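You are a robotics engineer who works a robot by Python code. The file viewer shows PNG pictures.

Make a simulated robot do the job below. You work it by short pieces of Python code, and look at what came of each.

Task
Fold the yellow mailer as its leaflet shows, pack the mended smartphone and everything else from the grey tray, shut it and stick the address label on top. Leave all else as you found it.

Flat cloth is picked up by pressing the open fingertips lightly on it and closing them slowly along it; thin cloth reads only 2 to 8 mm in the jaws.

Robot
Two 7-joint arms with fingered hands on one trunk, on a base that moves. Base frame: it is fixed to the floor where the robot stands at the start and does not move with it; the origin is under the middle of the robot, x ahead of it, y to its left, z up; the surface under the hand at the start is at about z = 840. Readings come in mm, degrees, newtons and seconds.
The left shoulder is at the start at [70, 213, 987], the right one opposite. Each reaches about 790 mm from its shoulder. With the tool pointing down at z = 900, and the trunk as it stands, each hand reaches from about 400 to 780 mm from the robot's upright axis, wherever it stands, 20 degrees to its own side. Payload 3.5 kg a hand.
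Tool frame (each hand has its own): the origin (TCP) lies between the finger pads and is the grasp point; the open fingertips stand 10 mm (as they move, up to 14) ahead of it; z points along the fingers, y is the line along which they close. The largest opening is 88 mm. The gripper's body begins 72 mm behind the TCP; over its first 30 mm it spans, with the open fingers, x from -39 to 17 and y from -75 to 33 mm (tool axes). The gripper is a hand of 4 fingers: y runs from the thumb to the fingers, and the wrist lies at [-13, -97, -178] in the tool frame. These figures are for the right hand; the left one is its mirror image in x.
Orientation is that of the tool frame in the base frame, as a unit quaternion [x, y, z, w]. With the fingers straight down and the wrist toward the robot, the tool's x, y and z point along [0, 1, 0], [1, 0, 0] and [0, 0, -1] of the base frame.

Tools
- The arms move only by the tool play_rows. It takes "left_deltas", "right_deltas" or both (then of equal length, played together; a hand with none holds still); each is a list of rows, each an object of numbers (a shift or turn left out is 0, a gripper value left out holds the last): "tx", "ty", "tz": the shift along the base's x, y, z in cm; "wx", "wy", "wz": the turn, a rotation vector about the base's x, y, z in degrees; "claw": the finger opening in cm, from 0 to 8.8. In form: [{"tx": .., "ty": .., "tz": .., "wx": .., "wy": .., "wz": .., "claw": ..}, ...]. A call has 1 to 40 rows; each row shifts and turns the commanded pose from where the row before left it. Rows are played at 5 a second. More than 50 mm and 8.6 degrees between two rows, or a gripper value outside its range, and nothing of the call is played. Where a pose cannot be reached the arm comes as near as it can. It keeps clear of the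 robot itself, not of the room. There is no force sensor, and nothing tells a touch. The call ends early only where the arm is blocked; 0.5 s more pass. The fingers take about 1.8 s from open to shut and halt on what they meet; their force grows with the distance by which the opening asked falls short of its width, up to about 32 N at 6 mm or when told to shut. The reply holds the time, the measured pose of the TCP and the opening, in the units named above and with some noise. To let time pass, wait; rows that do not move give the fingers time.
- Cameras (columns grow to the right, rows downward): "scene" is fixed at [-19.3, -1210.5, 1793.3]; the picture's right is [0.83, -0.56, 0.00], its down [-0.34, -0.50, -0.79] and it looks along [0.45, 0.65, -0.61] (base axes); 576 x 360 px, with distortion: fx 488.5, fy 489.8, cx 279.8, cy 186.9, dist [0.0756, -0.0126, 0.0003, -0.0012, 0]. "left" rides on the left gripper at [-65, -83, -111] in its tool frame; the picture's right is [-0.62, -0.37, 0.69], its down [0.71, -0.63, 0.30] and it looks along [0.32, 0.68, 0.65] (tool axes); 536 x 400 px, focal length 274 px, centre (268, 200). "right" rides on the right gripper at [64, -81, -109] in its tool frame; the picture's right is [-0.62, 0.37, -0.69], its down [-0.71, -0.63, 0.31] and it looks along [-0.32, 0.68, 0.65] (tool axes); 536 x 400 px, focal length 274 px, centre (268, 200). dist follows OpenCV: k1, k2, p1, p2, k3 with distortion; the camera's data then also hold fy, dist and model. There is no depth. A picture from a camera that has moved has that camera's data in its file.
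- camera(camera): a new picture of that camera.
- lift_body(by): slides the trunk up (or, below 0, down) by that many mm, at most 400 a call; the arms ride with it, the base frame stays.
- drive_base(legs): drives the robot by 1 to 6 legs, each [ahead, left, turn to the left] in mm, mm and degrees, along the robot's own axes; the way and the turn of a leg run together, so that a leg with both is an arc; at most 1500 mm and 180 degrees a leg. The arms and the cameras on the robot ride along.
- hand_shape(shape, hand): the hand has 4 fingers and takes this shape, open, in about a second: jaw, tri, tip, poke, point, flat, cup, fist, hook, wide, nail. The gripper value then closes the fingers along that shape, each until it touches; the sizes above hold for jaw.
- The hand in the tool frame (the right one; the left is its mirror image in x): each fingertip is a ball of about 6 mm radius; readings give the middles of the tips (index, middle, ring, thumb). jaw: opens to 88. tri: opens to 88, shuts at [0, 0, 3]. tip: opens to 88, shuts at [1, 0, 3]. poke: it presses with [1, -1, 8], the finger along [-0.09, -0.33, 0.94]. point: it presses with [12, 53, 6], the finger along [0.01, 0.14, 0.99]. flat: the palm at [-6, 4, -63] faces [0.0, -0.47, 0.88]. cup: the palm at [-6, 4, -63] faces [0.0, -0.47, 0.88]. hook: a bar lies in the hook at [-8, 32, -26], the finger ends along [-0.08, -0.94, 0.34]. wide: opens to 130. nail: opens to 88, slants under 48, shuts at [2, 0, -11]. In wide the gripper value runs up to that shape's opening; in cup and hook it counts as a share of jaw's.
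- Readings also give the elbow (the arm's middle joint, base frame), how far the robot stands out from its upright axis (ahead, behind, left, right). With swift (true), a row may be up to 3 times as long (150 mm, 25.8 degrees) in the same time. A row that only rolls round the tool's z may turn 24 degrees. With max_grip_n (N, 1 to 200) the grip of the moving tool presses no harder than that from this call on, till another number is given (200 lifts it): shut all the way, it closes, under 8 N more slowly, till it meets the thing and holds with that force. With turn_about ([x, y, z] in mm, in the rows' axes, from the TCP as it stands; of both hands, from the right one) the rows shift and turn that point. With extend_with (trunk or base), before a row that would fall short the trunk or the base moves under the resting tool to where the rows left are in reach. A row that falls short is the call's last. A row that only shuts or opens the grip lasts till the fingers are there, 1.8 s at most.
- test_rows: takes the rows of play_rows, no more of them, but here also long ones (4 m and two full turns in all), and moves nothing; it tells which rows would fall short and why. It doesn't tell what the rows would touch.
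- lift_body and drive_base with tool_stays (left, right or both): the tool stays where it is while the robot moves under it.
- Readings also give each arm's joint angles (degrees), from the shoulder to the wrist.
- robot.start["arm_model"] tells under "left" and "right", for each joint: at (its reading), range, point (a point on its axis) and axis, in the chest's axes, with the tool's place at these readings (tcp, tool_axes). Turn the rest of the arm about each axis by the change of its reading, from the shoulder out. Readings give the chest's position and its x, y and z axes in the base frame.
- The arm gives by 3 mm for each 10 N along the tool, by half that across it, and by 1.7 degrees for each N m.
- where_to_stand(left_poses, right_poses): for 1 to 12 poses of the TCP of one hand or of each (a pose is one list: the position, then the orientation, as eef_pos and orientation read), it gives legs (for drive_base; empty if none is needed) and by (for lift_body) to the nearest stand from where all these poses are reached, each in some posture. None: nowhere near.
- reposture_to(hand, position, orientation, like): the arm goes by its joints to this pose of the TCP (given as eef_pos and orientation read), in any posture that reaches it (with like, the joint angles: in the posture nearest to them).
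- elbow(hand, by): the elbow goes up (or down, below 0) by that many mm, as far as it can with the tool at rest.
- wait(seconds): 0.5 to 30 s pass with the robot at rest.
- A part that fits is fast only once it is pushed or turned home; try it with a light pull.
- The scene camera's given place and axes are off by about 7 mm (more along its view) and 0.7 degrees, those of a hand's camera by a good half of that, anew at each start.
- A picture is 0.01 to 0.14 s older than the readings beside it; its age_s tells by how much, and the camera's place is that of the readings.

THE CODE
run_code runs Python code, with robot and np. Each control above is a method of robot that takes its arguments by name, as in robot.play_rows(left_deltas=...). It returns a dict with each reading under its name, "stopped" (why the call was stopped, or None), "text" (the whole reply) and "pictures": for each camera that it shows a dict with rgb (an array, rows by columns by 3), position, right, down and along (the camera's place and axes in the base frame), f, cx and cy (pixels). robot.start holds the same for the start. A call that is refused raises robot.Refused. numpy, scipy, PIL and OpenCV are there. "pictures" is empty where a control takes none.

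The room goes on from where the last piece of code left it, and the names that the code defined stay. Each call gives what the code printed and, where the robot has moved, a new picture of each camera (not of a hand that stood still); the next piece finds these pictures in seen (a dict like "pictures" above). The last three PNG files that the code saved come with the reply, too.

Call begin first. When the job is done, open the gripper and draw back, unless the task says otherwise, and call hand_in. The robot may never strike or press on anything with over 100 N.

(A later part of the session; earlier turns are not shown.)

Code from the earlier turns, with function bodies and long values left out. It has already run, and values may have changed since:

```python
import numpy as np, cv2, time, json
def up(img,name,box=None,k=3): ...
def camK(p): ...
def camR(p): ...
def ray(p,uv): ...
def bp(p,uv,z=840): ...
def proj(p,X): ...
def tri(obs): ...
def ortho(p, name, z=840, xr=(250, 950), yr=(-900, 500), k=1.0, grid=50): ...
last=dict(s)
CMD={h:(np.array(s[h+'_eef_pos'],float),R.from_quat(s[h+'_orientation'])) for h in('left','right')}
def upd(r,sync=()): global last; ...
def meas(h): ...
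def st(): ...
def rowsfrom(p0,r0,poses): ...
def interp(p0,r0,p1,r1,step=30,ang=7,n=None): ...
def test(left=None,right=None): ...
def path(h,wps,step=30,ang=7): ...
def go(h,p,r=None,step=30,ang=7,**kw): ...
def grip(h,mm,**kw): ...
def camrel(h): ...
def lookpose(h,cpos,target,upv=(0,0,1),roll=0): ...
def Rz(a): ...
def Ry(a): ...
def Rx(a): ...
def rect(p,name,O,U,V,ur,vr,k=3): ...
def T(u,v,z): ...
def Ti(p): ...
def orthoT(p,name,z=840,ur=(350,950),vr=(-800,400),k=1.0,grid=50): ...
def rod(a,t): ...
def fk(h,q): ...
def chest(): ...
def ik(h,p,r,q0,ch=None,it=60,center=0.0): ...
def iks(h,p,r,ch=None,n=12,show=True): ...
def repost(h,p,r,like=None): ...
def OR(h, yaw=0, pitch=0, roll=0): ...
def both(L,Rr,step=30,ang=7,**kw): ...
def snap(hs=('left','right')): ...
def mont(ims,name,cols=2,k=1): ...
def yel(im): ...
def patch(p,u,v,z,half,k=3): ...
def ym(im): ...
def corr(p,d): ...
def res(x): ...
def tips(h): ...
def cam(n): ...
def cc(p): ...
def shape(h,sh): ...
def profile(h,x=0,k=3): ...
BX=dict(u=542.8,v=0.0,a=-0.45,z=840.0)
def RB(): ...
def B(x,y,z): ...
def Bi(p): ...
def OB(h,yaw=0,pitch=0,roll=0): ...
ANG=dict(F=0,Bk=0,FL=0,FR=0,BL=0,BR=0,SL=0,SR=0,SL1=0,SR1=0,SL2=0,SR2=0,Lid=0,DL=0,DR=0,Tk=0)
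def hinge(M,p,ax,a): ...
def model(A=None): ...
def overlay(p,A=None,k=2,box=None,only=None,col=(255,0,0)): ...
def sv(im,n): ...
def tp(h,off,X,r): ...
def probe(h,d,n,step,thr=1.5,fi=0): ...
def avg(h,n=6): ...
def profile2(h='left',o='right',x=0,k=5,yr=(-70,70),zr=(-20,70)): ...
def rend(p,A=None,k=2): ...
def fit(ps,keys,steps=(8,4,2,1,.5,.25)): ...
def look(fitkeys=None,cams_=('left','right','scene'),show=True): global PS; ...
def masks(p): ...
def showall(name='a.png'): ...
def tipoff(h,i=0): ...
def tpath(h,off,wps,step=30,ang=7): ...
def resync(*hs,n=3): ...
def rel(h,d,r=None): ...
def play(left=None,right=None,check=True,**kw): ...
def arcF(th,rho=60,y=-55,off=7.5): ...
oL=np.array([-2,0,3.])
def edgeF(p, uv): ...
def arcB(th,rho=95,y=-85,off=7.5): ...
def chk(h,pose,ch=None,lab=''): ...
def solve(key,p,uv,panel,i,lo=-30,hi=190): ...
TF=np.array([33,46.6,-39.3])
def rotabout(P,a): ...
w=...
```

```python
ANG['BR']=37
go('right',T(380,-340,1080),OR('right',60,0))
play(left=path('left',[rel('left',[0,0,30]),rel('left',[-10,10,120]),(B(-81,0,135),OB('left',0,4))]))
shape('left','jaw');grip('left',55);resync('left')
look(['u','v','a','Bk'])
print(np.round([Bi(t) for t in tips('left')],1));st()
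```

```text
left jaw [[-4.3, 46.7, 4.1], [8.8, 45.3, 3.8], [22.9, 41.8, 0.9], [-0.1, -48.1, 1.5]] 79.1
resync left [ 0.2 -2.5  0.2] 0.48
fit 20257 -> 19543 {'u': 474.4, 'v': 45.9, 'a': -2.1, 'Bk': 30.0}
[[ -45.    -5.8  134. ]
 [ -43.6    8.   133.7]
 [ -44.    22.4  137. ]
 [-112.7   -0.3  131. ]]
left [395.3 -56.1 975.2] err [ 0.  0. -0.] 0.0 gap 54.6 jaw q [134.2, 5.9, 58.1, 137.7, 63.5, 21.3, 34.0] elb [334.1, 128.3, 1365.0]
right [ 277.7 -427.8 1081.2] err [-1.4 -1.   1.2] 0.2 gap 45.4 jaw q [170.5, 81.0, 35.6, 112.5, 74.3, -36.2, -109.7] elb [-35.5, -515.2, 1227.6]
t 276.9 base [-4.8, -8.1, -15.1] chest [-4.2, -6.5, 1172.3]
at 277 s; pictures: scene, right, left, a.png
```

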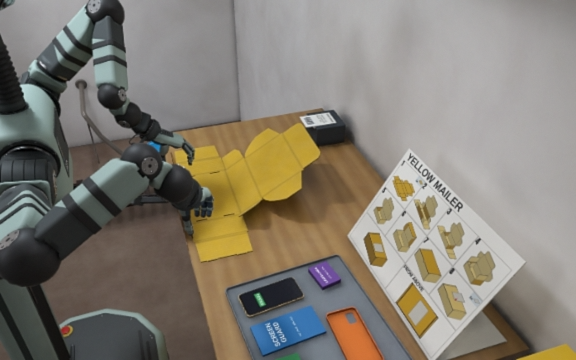

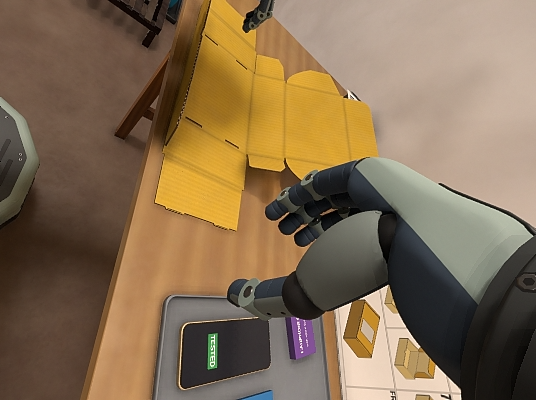

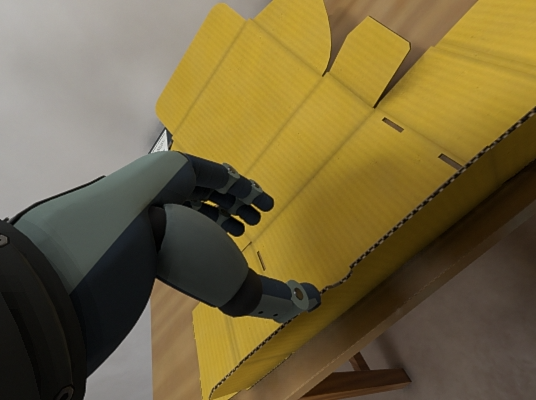

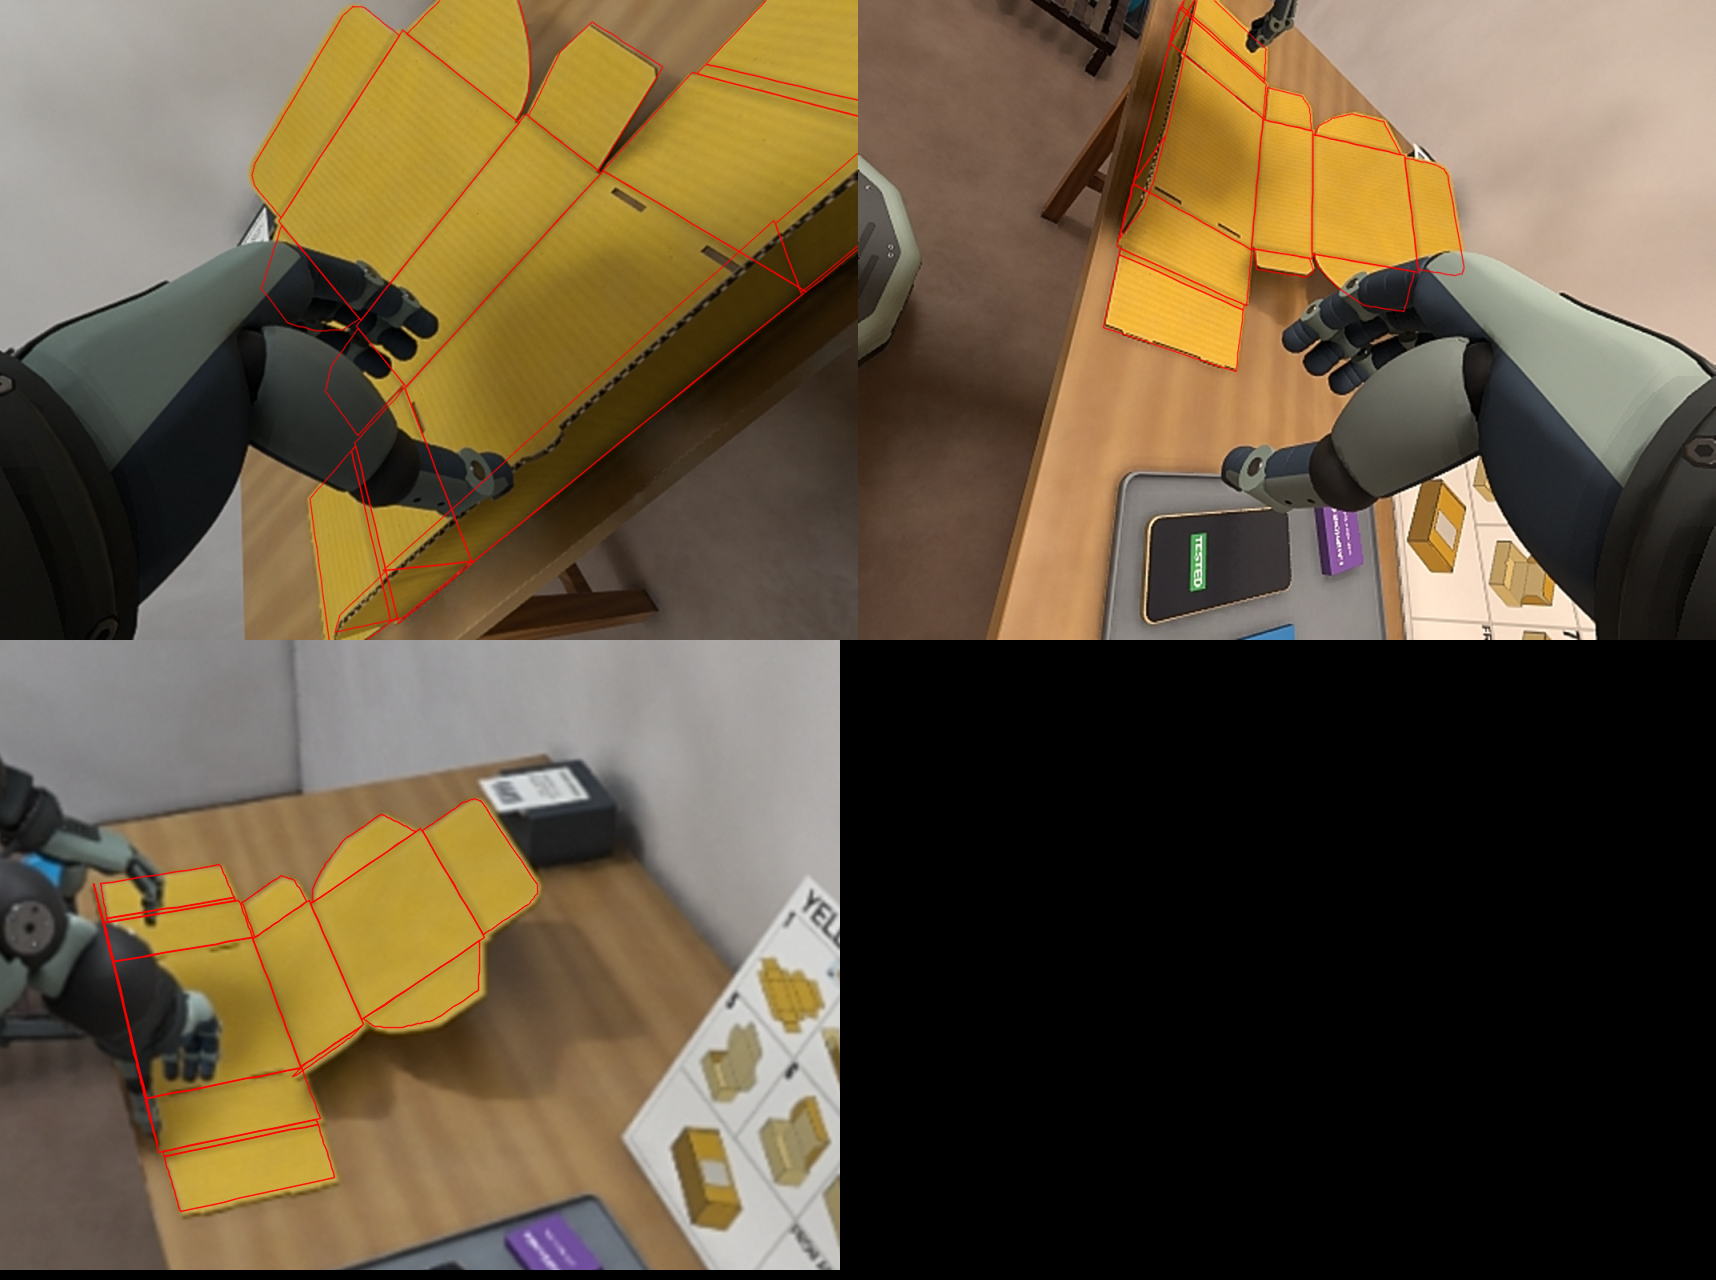

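```python
print(solve('F',PS['left'],(700/1.6,305/1.6),'F',1,60,120))
r=robot.drive_base(legs=[[-55,0,0]]); upd(r,('left','right'));resync('left','right')
ANG['F']=81
rl=OB('left',0,6)
play(left=path('left',[(B(-85,-20,125),rl),(B(-85,-20,55),rl)],step=15))
grip('left',0,max_grip_n=12);upd(robot.wait(seconds=.5));print(last['left_finger_gap'],last['left_fingertips'])
def carry(h,tgt,n=20,lift=2):
    p0,r0=CMD[h];q=Bi(p0);rq=RB().inv()*r0;b0=dict(BX);pts=[]
    for f in np.linspace(0,1,n+1)[1:]:
        BX.update({k:b0[k]+(v-b0[k])*f for k,v in tgt.items()})
        pts.append((B(*(q+[0,0,lift if f<1 else 0])),RB()*rq))
    try: play(**{h:pts})
    except Exception: BX.update(b0);raise
carry('left',dict(u=500,v=70,a=-45),n=14)
carry('left',dict(u=486,v=80,a=-92),n=14)
look(['u','v','a']);st()
```

```text
(np.float64(0.3), np.float64(81.5))
resync left [-1.2 -0.7  0.4] 0.0
resync right [-1.2 -0.8  1. ] 0.11
0.0 [[-3.1, 1.0, 3.2], [10.0, 1.9, 1.4], [23.0, 0.7, 1.3], [0.1, -10.4, 2.2]]
fit 50503 -> 19182 {'u': 515.0, 'v': 92.0, 'a': -72.8}
left [496.1  38.1 895.5] err [ 0.2 -0.5  0.5] 0.5 gap 0.0 jaw q [111.1, 31.7, 26.3, 78.8, -8.2, -48.1, -101.8] elb [343.4, 268.7, 1239.1]
right [ 224.1 -413.2 1081.2] err [ 0.2  0.9 -0.6] 0.2 gap 45.4 jaw q [170.6, 81.2, 35.5, 112.6, 74.3, -36.1, -109.8] elb [-89.0, -501.9, 1228.9]
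t 292.4 base [-54.8, 10.0, -15.1] chest [-56.9, 8.7, 1173.1]
at 292 s; pictures: scene, right, left, a.png
```

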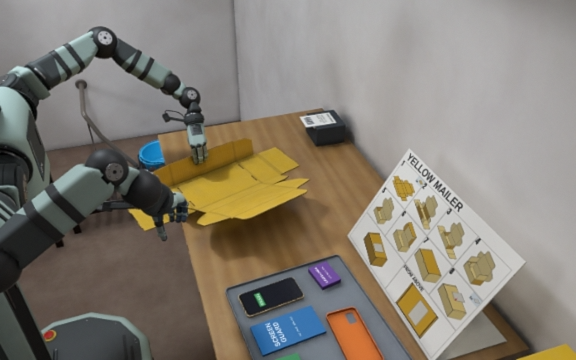

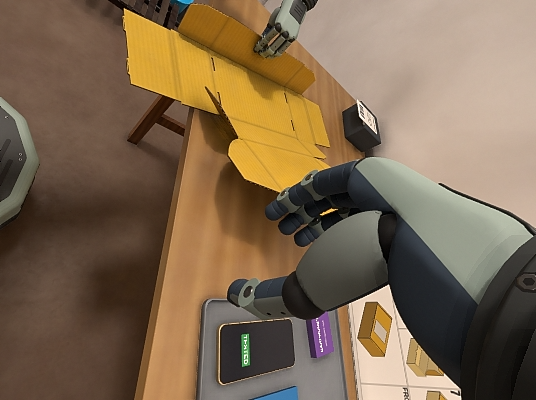

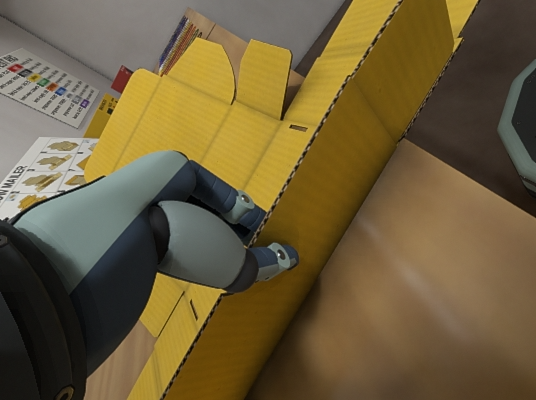

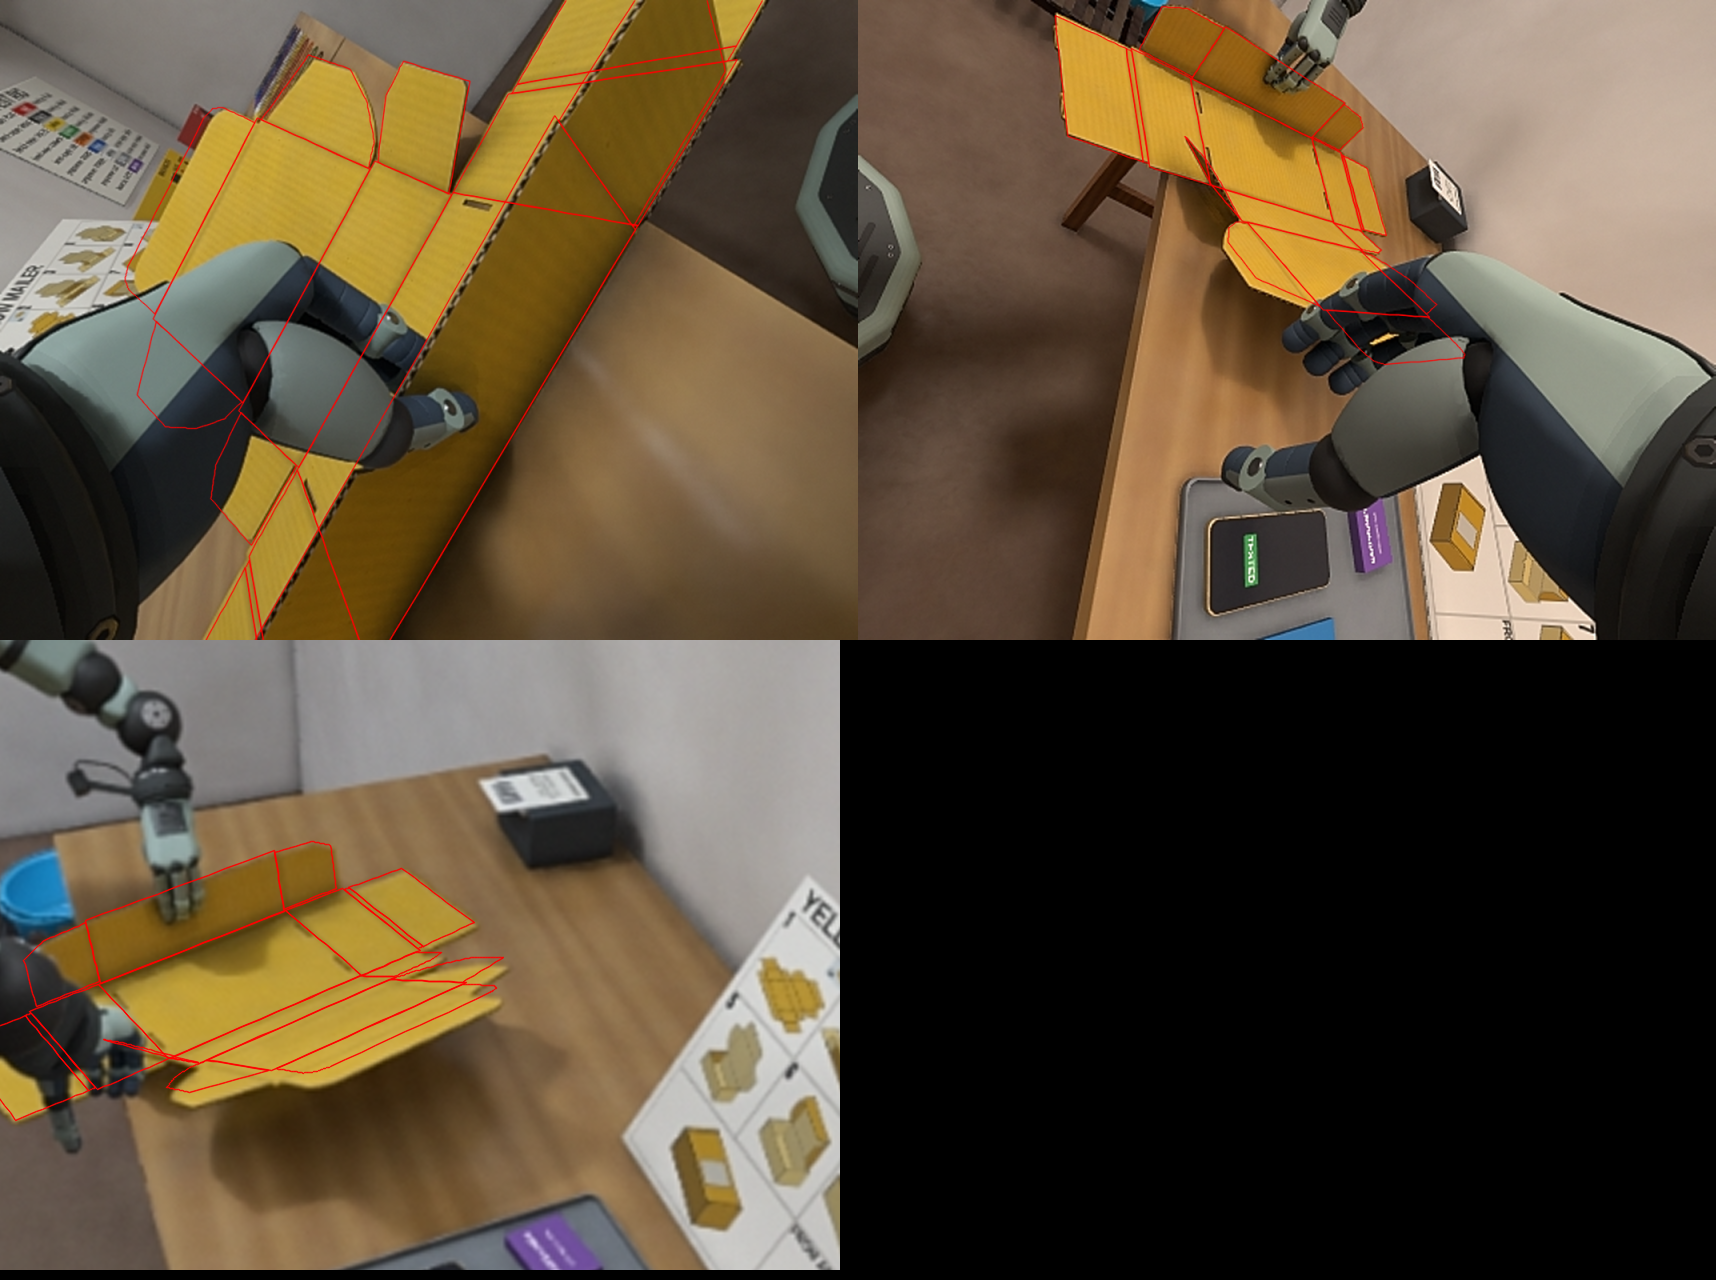

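```python
grip('left',0,max_grip_n=28)
look(['u','v','a','Bk'],show=False)
carry('left',dict(u=462,v=100,a=-82),n=14,lift=0)
look(['u','v','a','Bk']);st();print(Ti(B(80,-116,0)))
```

```text
fit 21433 -> 17876 {'u': 512.5, 'v': 89.8, 'a': -74.3, 'Bk': 28.0}
fit 19517 -> 18139 {'u': 462.5, 'v': 102.0, 'a': -82.2, 'Bk': 27.0}
left [460.9  63.9 895.7] err [-0.4  0.1  0.7] 0.4 gap 0.0 jaw q [115.6, 33.9, 22.0, 85.7, -6.9, -50.8, -110.2] elb [337.1, 284.8, 1254.3]
right [ 224.2 -413.2 1081.1] err [ 0.3  0.9 -0.7] 0.1 gap 45.4 jaw q [170.6, 81.0, 35.6, 112.5, 74.3, -36.3, -109.7] elb [-87.6, -503.4, 1228.5]
t 296.4 base [-54.8, 10.0, -15.1] chest [-58.4, 7.8, 1171.2]
[358.51344153   6.90638477 840.        ]
at 296 s; pictures: scene, left, a.png
```

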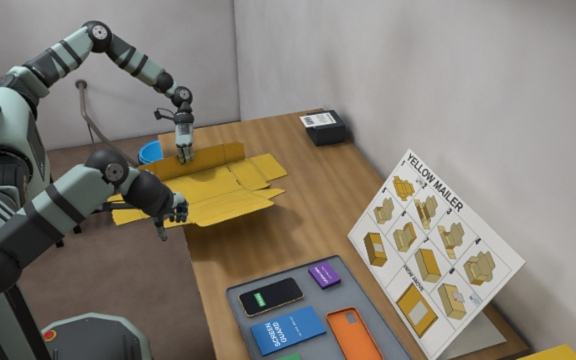

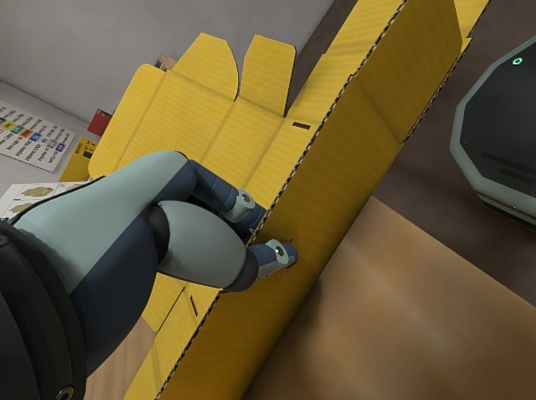

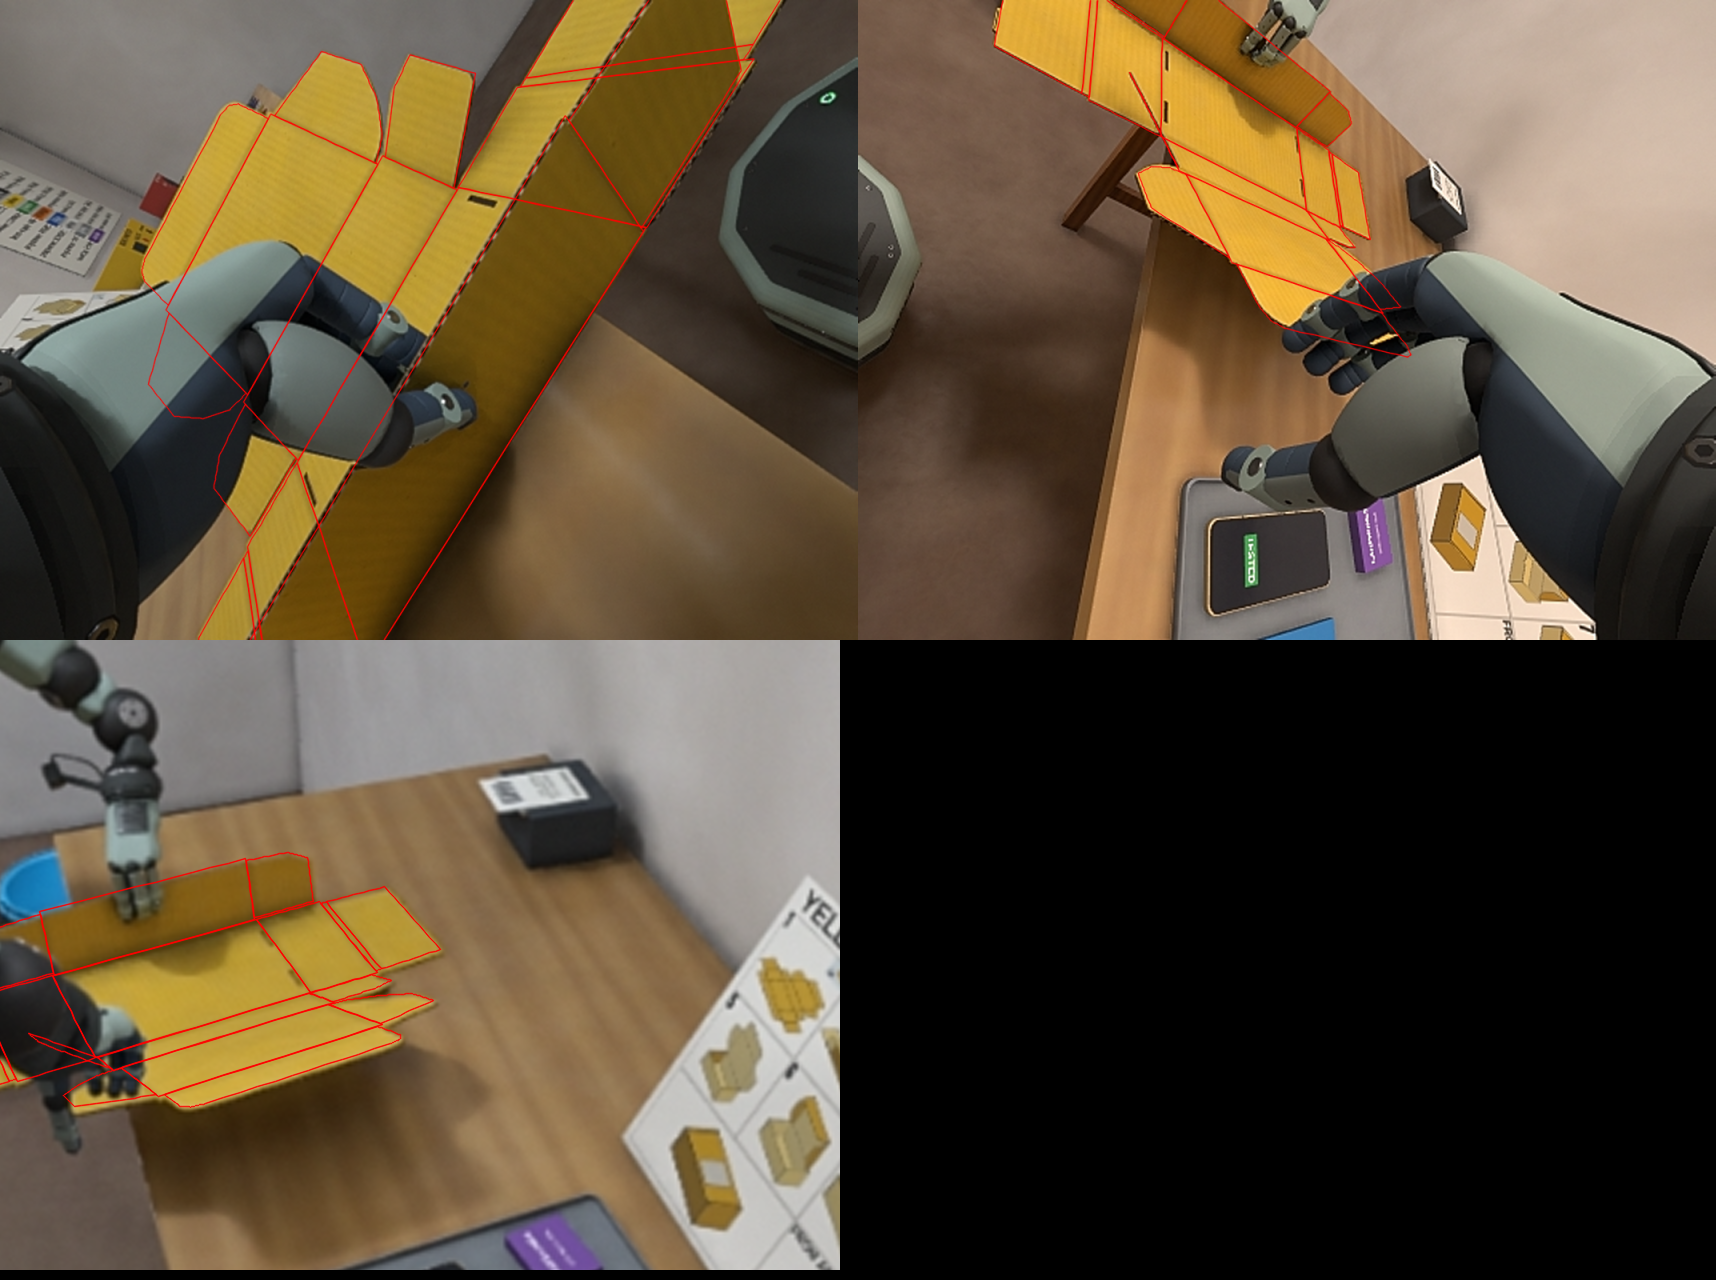

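```python
SHT={'poke':[[2,0,3],[-8,-3,-39],[-21,-6,-45],[6,-2,-34]],'flat':[[9.5,80,-20],[-8.6,88.5,-16],[-27.5,81.5,-20],[34,47,-39]],
'point':[[12.5,55,-0.7],[-7.6,-5.6,-45.6],[-20.9,-7.8,-49.8],[15.3,28.1,-23.1]],'hook':[[6.6,29.3,-13.8],[-8.9,33,-7.5],[-24.4,28.9,-10.6],[39.6,40.9,-34.6]]}
def shtips(sh,g=0):
    if sh=='jaw': return [[5,6+g/2,3],[-9,6+g/2,3],[-23,6+g/2,0],[0,-6-g/2,2]]
    if sh=='wide': return [[6,6+g/2,-5],[-9,6+g/2,-4],[-23,6+g/2,-7],[3,-6-g/2,-5]]
    if sh=='tip': return [[0,6+g/2,3],[-7,-2,-36],[-22,-5,-43],[0,-6-g/2,2]]
    return SHT[sh]
def spheres(h,sh,g=0):
    tp_=np.array(shtips(sh,g),float);S=[]
    def seg(a,b,r0,r1,n,lab):
        for f in np.linspace(0,1,n): S.append((np.array(a)*(1-f)+np.array(b)*f,r0*(1-f)+r1*f,lab))
    for x in(-25,-11,3): seg((x,18,-68),(x*0.8-2,-45,-108),12,16,6,'palm')
    seg((-13,-58,-126),(-13,-97,-178),30,38,4,'wrist');seg((66,-86,-114),(74,-98,-126),15,15,2,'cam');seg((70,-98,-130),(10,-80,-150),7,7,6,'brk')
    for i,m in enumerate([(5,24,-66),(-9,27,-65),(-24,24,-66)]):
        m=np.array(m,float);t=tp_[i];d=np.linalg.norm(t-m);a,b=39,37 if d>50 else 33
        l=min((a*a-b*b+d*d)/(2*d),a);hh=np.sqrt(max(a*a-l*l,0));e=(t-m)/d;n=np.array([0,e[2],-e[1]]);pip=m+e*l+n*hh
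        seg(m,pip,8,7,4,'f%d'%i);seg(pip,t,7,6,5,'f%d'%i);S.pop();S.append((t,5.5,'tip%d'%i))
    t=tp_[3]
    if sh in('flat','hook'): seg((12,-15,-78),(27,18,-56),15,10,3,'th');seg((27,18,-56),t,8,6.5,4,'th')
    elif sh=='point': seg((8,-20,-72),(13,-2,-42),15,10,3,'th');seg((13,-2,-42),t,8,6.5,4,'th')
    elif sh=='poke': seg((3,-25,-72),(5,-32,-48),15,12,3,'th');seg((5,-32,-48),(7,-18,-28),9,8,3,'th');seg((7,-18,-28),t,8,6,3,'th')
    else:
        mc=np.array([1,-22+t[1]*0.35,-46]);seg((3,-25,-72),mc,15,11,3,'th');seg(mc,t,9,7,5,'th')
    S.pop();S.append((t,6,'tip3'))
    P=np.array([a[0] for a in S]);
    if h=='left': P[:,0]*=-1
    return P,np.array([a[1] for a in S]),[a[2] for a in S]
def pdist(P,M,pts):
    Mi=np.linalg.inv(M);Q=P@Mi[:3,:3].T+Mi[:3,3];poly=(pts@Mi[:3,:3].T+Mi[:3,3])[:,:2].astype(np.float32)
    d2=np.array([max(0,-cv2.pointPolygonTest(poly,(float(q[0]),float(q[1])),True)) for q in Q])
    return np.hypot(d2,Q[:,2]-2)-1.5
def clear(h,pose,sh,g=0,A=None,thr=6,other=None):
    P,rad,lab=spheres(h,sh,g);W=pose[0]+pose[1].apply(P);Pb=Bi(W);out={}
    for n,(M,pts) in model(A).items():
        d=pdist(Pb,M,pts)-rad
        for i in np.where(d<thr)[0]:
            k=n+':'+lab[i];out[k]=min(out.get(k,99),int(round(d[i])))
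    d=Pb[:,2]-rad
    for i in np.where((d<thr)&(Ti(W)[:,0]>374-rad))[0]: k='table:'+lab[i];out[k]=min(out.get(k,99),int(round(d[i])))
    if other:
        P2,r2,l2=spheres(other[0],other[2],other[3] if len(other)>3 else 0);W2=other[1][0]+other[1][1].apply(P2)
        D=np.linalg.norm(W[:,None]-W2[None],axis=2)-rad[:,None]-r2[None];i,j=np.unravel_index(D.argmin(),D.shape)
        if D[i,j]<25: out['other:'+lab[i]+'/'+l2[j]]=int(D[i,j])
    return out
def onpanel(n,x,y,side,A=None,off=7.5):
    M=model(A)[n][0];return B(*(M@[x,y,2+side*off,1])[:3])
oR=np.array([2,2,3.5])
for yaw,pit,ro in((10,20,0),(10,20,-15),(25,20,-10)):
    rr=OR('right',yaw,pit,ro);print(yaw,pit,ro)
    for ph in(37,0,-25,-48):
        A=dict(BR=ph,Bk=22);pose=tp('right',oR,onpanel('BR',77.2+30,-175,1,A),rr);print('  ',ph,clear('right',pose,'poke',A=A))
    chk('right',pose)
```

```text
10 20 0
   37 {'BR:tip0': -1}
   0 {'BR:tip0': 0}
   -25 {'BR:tip0': 1}
   -48 {'BR:f0': 5, 'BR:tip0': 2}
 right [([88, 12, 34, 130, -22, 93, -62], 14, [301, -267, 1134])]
10 20 -15
   37 {'BR:tip0': -1}
   0 {'BR:tip0': 0}
   -25 {'BR:tip0': 1}
   -48 {'BR:f0': 5, 'BR:tip0': 2}
 right [([61, 22, 70, 125, 15, 107, -71], 8, [254, -303, 1021])]
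25 20 -10
   37 {'BR:tip0': -1}
   0 {'BR:tip0': 0}
   -25 {'BR:tip0': 1}
   -48 {'BR:f0': 6, 'BR:tip0': 2}
 right [([83, 19, 50, 130, 24, 89, -46], 14, [293, -295, 1118])]
at 296 s; pictures: none, as the robot has not moved
```

```python
shape('right','poke')
rr=OR('right',38,12,-8)
for ph in(37,0,-25,-48):
    A=dict(BR=ph,Bk=22);pose=tp('right',oR,onpanel('BR',77.2+30,-175,1,A),rr);print('  ',ph,clear('right',pose,'poke',A=A))
def earpt(ph,bk): return onpanel('BR',77.2+30,-175,1,dict(BR=ph,Bk=bk))
X0=earpt(50,27)
pose=tp('right',oR,X0+[0,0,60],rr);iks('right',*pose)
go('right',*pose);resync('right',n=2)
play(right=tpath('right',oR,[(X0,rr)]))
play(right=[tp('right',oR,earpt(ph,27-(37-ph)*.07),rr) for ph in range(42,-41,-6)])
ANG.update(BR=-38,Bk=22);look();showall('b.png');st()
play(right=[tp('right',oR,earpt(ph,27-(37-ph)*.07),rr) for ph in range(-30,45,10)])
ANG.update(BR=0,Bk=27);look(['BR','Bk'])
```

```text
right poke [[0.8, 3.0, 4.2], [-7.9, -2.6, -35.4], [-21.2, -6.4, -42.4], [10.7, 1.0, -30.3]] 0.0
   37 {'BR:tip0': -1}
   0 {'BR:tip0': 0}
   -25 {'BR:tip0': 1}
   -48 {'BR:f0': 5, 'BR:tip0': 2, 'BR:f2': 4}
right [131.   5.  55. 140.  46.  42.  -3.] margin 4 elbow T [ 245. -219. 1352.] wrist [ 251.  -52. 1082.]
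Traceback (most recent call last):
  File "code57", line 9, in <module>
    go('right',*pose);resync('right',n=2)
    ~~^^^^^^^^^^^^^^^
  File "code3", line 60, in go
    return play(**{h:path(h,[(p,r)],step,ang)},**kw)
  File "code31", line 12, in play
    raise RuntimeError('NOT PLAYED: '+t)
RuntimeError: NOT PLAYED: right hand would fall short: row 7, 8, 9, 10, 11 (row 7: joint 4 at its end (1 is at the shoulder); short by 6.0 mm and 1.0 degrees; another posture of the arm reaches the last pose; with extend_with the robot looks for a place from which the rows are in reach)
right fingertips at the last pose, as now bent (base frame): [[316.0, -82.0, 959.0], [305.0, -91.0, 997.0], [305.0, -103.0, 1005.0], [303.0, -73.0, 990.0]]
at 298 s; pictures: scene, right
```

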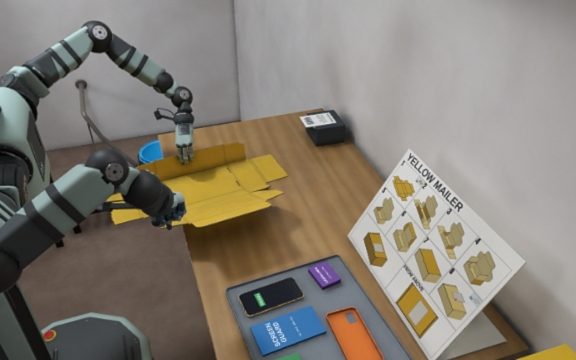

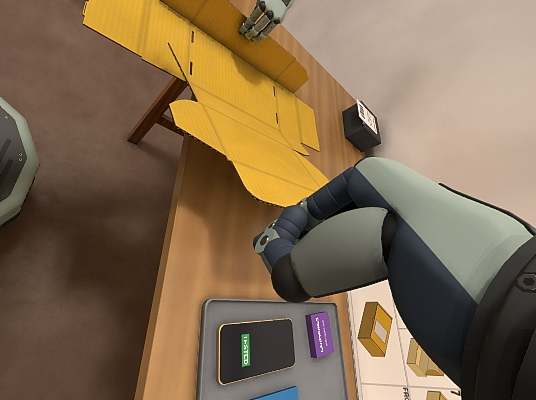

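```python
r=robot.drive_base(legs=[[-55,20,0]],tool_stays='left'); upd(r,('right',)); st()
repost('right',*tp('right',oR,T(300,-200,1020),rr))
go('right',*pose);resync('right',n=2)
look(['u','v','a','Bk'],show=False)
X0=earpt(50,27)
play(right=tpath('right',oR,[(X0,rr)]))
play(right=[tp('right',oR,earpt(ph,27-(37-ph)*.07),rr) for ph in range(42,-41,-6)])
ANG.update(BR=-38,Bk=22);look();showall('b.png');st()
play(right=[tp('right',oR,earpt(ph,27-(37-ph)*.07),rr) for ph in range(-30,45,10)])
ANG.update(BR=0,Bk=27);look(['Bk'])
```

```text
left [460.   64.3 895.9] err [-1.3  0.5  0.9] 0.5 gap 0.0 jaw q [106.6, 27.4, 28.8, 68.0, -8.2, -58.5, -105.1] elb [301.4, 280.8, 1223.1]
right [ 176.9 -380.  1081. ] err [0. 0. 0.] 0.0 gap 0.0 poke q [170.5, 81.0, 35.6, 112.5, 74.3, -36.2, -109.7] elb [-137.9, -468.5, 1228.4]
t 299.9 base [-106.7, 40.3, -14.8] chest [-105.6, 40.2, 1170.3]
resync right [-0.7 -0.3 -0.8] 0.27
fit 41721 -> 18770 {'u': 456.0, 'v': 100.0, 'a': -88.1, 'Bk': 27.5}
left [460.3  65.2 894.3] err [-1.   1.4 -0.7] 0.5 gap 0.0 jaw q [107.7, 27.6, 28.7, 68.8, -8.0, -58.6, -104.8] elb [301.5, 282.4, 1220.0]
right [274.2 -99.7 832.5] err [-0.3 -1.2  2.6] 0.4 gap 0.0 poke q [92.4, 30.6, 48.6, 129.5, 8.4, 60.3, -72.8] elb [129.7, -378.2, 1154.4]
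t 310.0 base [-106.5, 40.3, -14.8] chest [-104.9, 42.2, 1166.3]
fit 25325 -> 22961 {'Bk': 23.5}
at 312 s; pictures: scene, right, b.png, a.png
```

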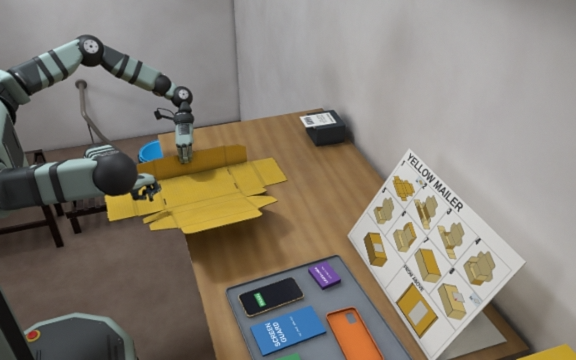

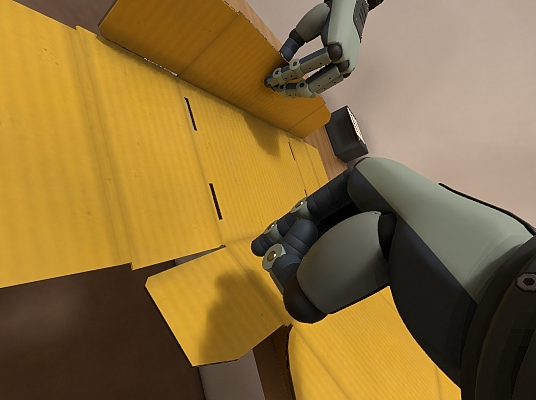

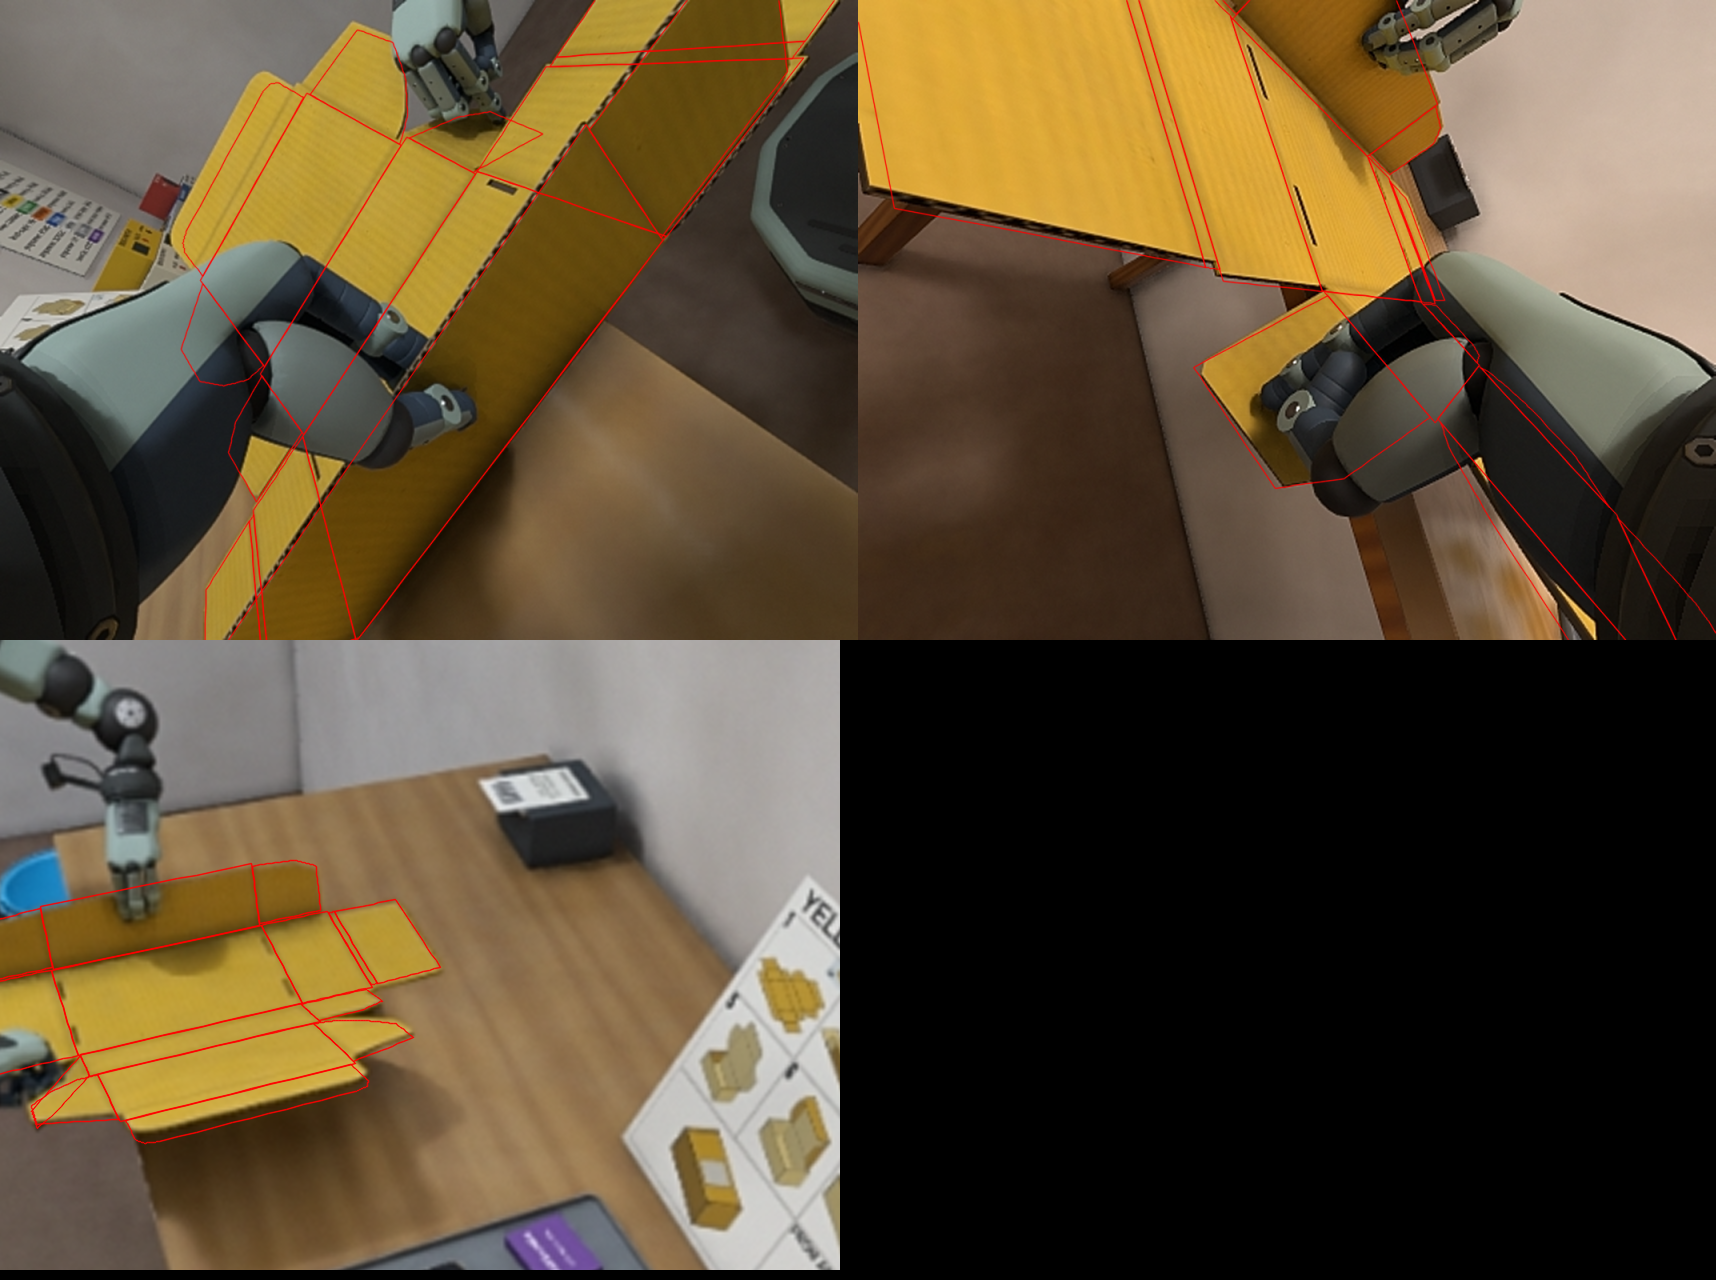

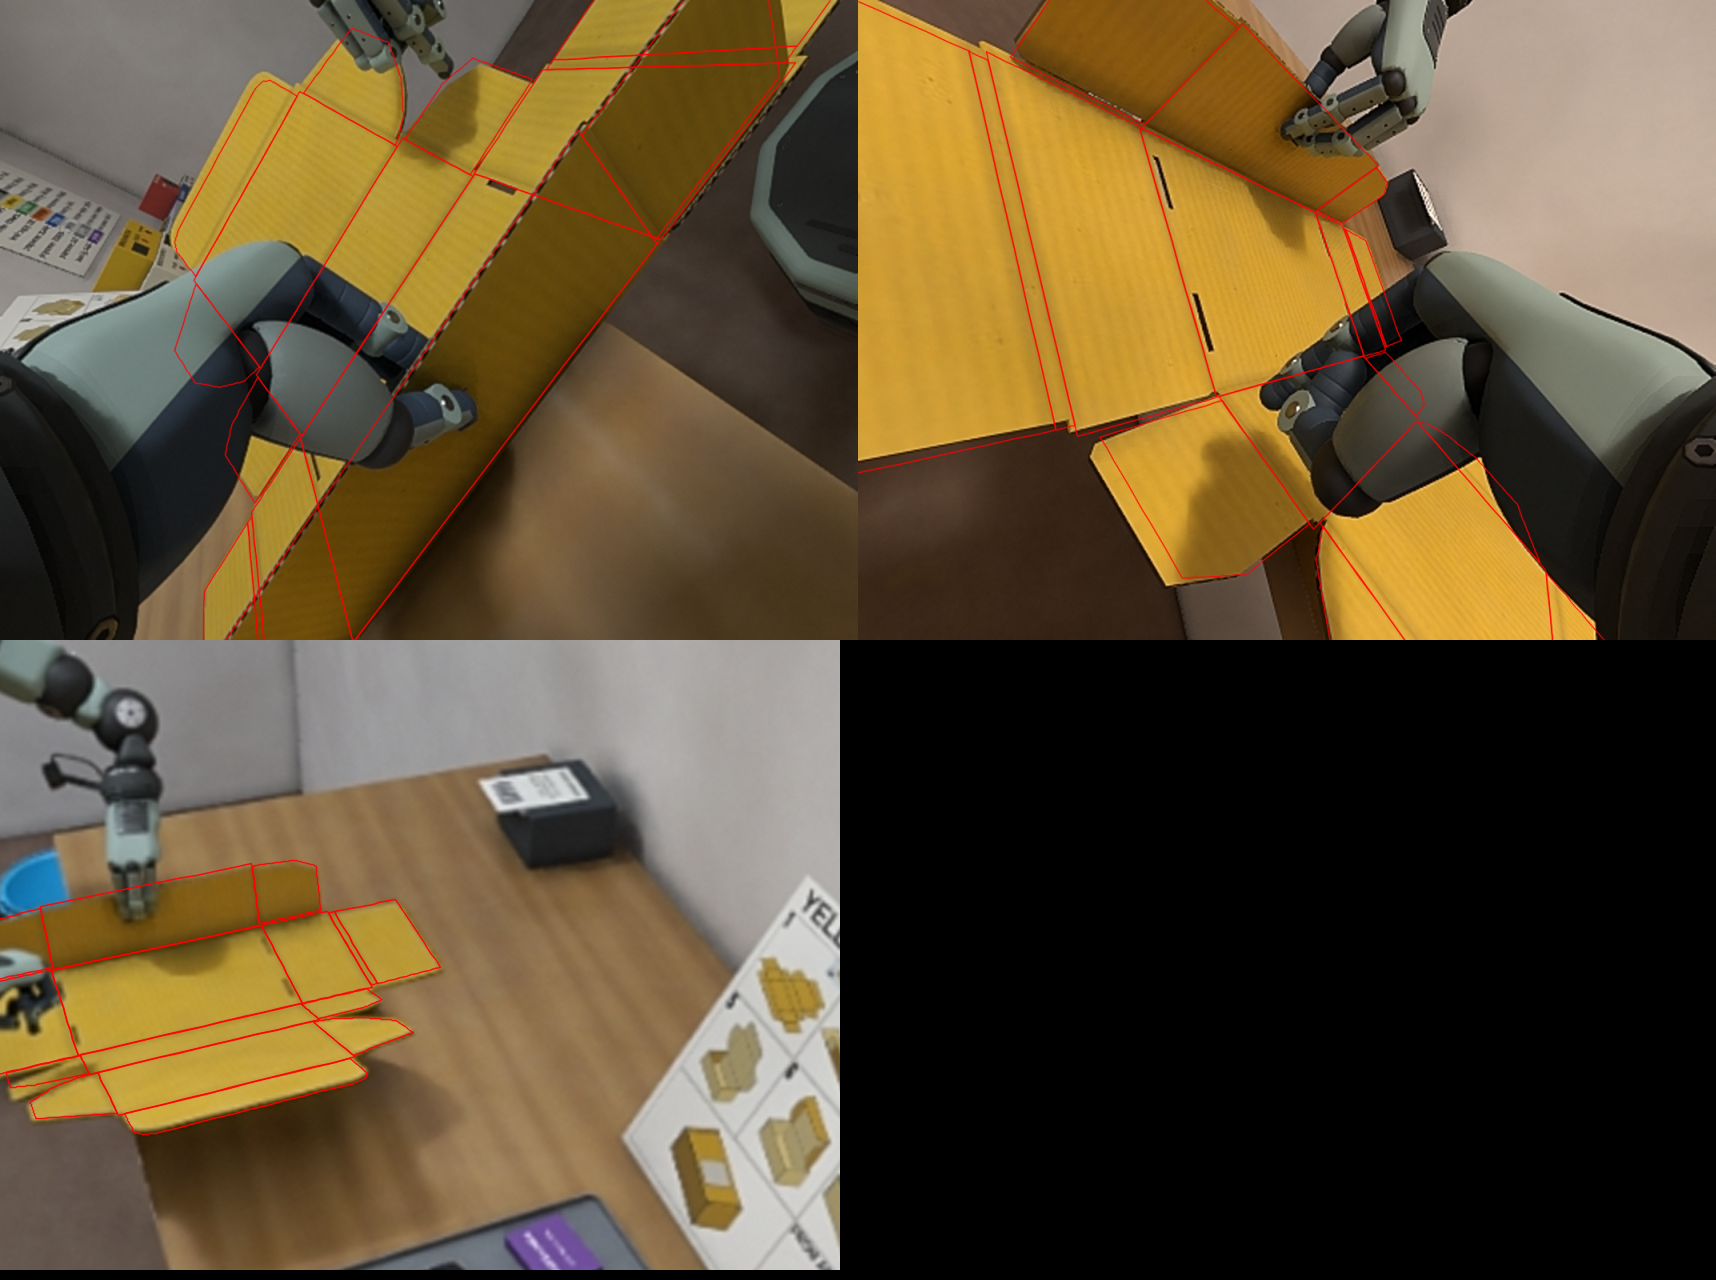

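```python
go('right',CMD['right'][0]+[0,0,40]);go('right',T(280,-230,1000),OR('right',45,5))
grip('left',50);go('left',CMD['left'][0]+[0,0,75]);shape('left','poke');shape('right','flat');resync('left','right',n=2)
ANG.update(BR=-5,Bk=25);look(['u','v','a','Bk','BR'])
IX=np.array([9.5,80,-20.])
for yaw,pit in((138,22),(145,22)):
    print(yaw,pit)
    for th in(25,45,70,100,132):
        pose=tp('right',IX,arcB(th,64,5,off=9),OB('right',yaw,pit));print(th,clear('right',pose,'flat',A=dict(Bk=th)))
    chk('right',tp('right',IX,arcB(25,64,5),OB('right',yaw,pit)));chk('right',pose)
for yaw,pit,x in((-20,0,15),(-20,0,-22),(-35,-5,-22),(-35,3,-22)):
    pose=tp('left',oL,B(x,10,9),OB('left',yaw,pit));print(yaw,pit,x,[clear('left',pose,'poke',A=dict(Bk=t)) for t in(95,132)]);chk('left',pose)
```

```text
left poke [[-1.0, 6.8, 3.1], [7.9, -3.5, -34.8], [21.2, -5.7, -43.4], [-8.8, 1.6, -32.2]] 0.0
right flat [[8.0, 77.5, -16.0], [-9.2, 82.9, -9.1], [-26.6, 77.0, -16.5], [35.6, 45.0, -40.3]] 80.5
resync left [-1.2 -0.2  1.5] 0.34
resync right [-0.9 -0.4  1. ] 0.27
fit 84441 -> 53263 {'u': 441.0, 'v': 69.0, 'a': -87.5, 'Bk': 5.5, 'BR': 20.0}
138 22
25 {'Bk:f0': -3, 'Bk:tip0': 2, 'Bk:f1': 4, 'Bk:tip1': 5, 'Bk:tip3': 2, 'Lid:palm': 2, 'Lid:wrist': -13, 'Lid:f0': -8, 'Lid:f1': 4, 'Lid:f2': 2, 'Lid:th': 3, 'Lid:tip3': 2, 'Tk:wrist': -16, 'DR:wrist': -10}
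45 {'Bk:f0': 2, 'Bk:tip0': 2, 'Lid:f0': 2}
70 {'Bk:f0': 5, 'Bk:tip0': 2}
100 {'Bk:tip0': 2}
132 {'Bk:tip0': 2, 'Bk:tip1': 5}
 right [([96, 40, 28, 95, -27, 1, -89], 49, [193, -379, 1167])]
 right [([106, 19, 19, 101, -32, 18, -73], 42, [236, -288, 1216])]
145 22
25 {'Bk:f0': -2, 'Bk:tip0': 2, 'Bk:f1': 4, 'Bk:tip1': 4, 'Bk:tip3': 5, 'Lid:palm': 4, 'Lid:wrist': -4, 'Lid:f0': -8, 'Lid:f1': 4, 'Lid:f2': 2, 'Lid:th': 6, 'Lid:tip3': 4, 'Tk:wrist': -20}
45 {'Bk:f0': 2, 'Bk:tip0': 2, 'Bk:tip1': 4, 'Lid:f0': 3}
70 {'Bk:f0': 6, 'Bk:tip0': 2, 'Bk:tip1': 5}
100 {'Bk:tip0': 2, 'Bk:tip1': 5}
132 {'Bk:tip0': 2, 'Bk:tip1': 4}
 right [([95, 40, 30, 88, -26, -10, -90], 56, [195, -376, 1161])]
 right [([99, 30, 34, 96, -20, 3, -84], 48, [221, -333, 1185])]
-20 0 15 [{'base:tip0': 0, 'table:tip0': 4}, {'base:tip0': 0, 'Bk:f0': -5, 'Bk:f1': -6, 'Bk:f2': -6, 'Lid:palm': -17, 'Lid:wrist': -31, 'Lid:cam': -11, 'Lid:brk': -8, 'Lid:f0': 4, 'Lid:f1': 3, 'Lid:f2': -3, 'Lid:th': -8, 'Tk:wrist': -31, 'DR:cam': 2, 'table:tip0': 4}]
 left [([101, 18, 45, 77, 12, -19, -83], 41, [242, 298, 1203])]
-20 0 -22 [{'base:tip0': 0, 'table:tip0': 4}, {'base:tip0': 0, 'Lid:palm': -5, 'Lid:wrist': -9, 'Lid:f0': -4, 'Lid:f1': -2, 'Lid:f2': 3, 'Tk:wrist': -20, 'table:tip0': 4}]
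 left [([103, 22, 42, 79, 10, -21, -85], 45, [235, 321, 1209])]
-35 -5 -22 [{'base:tip0': 0, 'table:tip0': 4}, {'base:tip0': 0, 'Lid:palm': -6, 'Lid:wrist': -25, 'Lid:cam': -16, 'Lid:brk': -8, 'Lid:f0': -5, 'Lid:f1': 0, 'Tk:wrist': -38, 'Tk:brk': -7, 'DR:cam': -6, 'DR:brk': 5, 'table:tip0': 4}]
 left [([103, 22, 48, 83, 22, -10, -73], 45, [235, 316, 1212])]
-35 3 -22 [{'base:tip0': 0, 'table:tip0': 4}, {'base:tip0': 0, 'Lid:palm': -2, 'Lid:wrist': -6, 'Lid:cam': 3, 'Lid:f0': -1, 'Lid:f1': 4, 'Tk:wrist': -17, 'DR:cam': 3, 'table:tip0': 4}]
 left [([102, 27, 47, 87, 13, -5, -76], 50, [226, 344, 1203])]
at 322 s; pictures: scene, right, left, a.png
```

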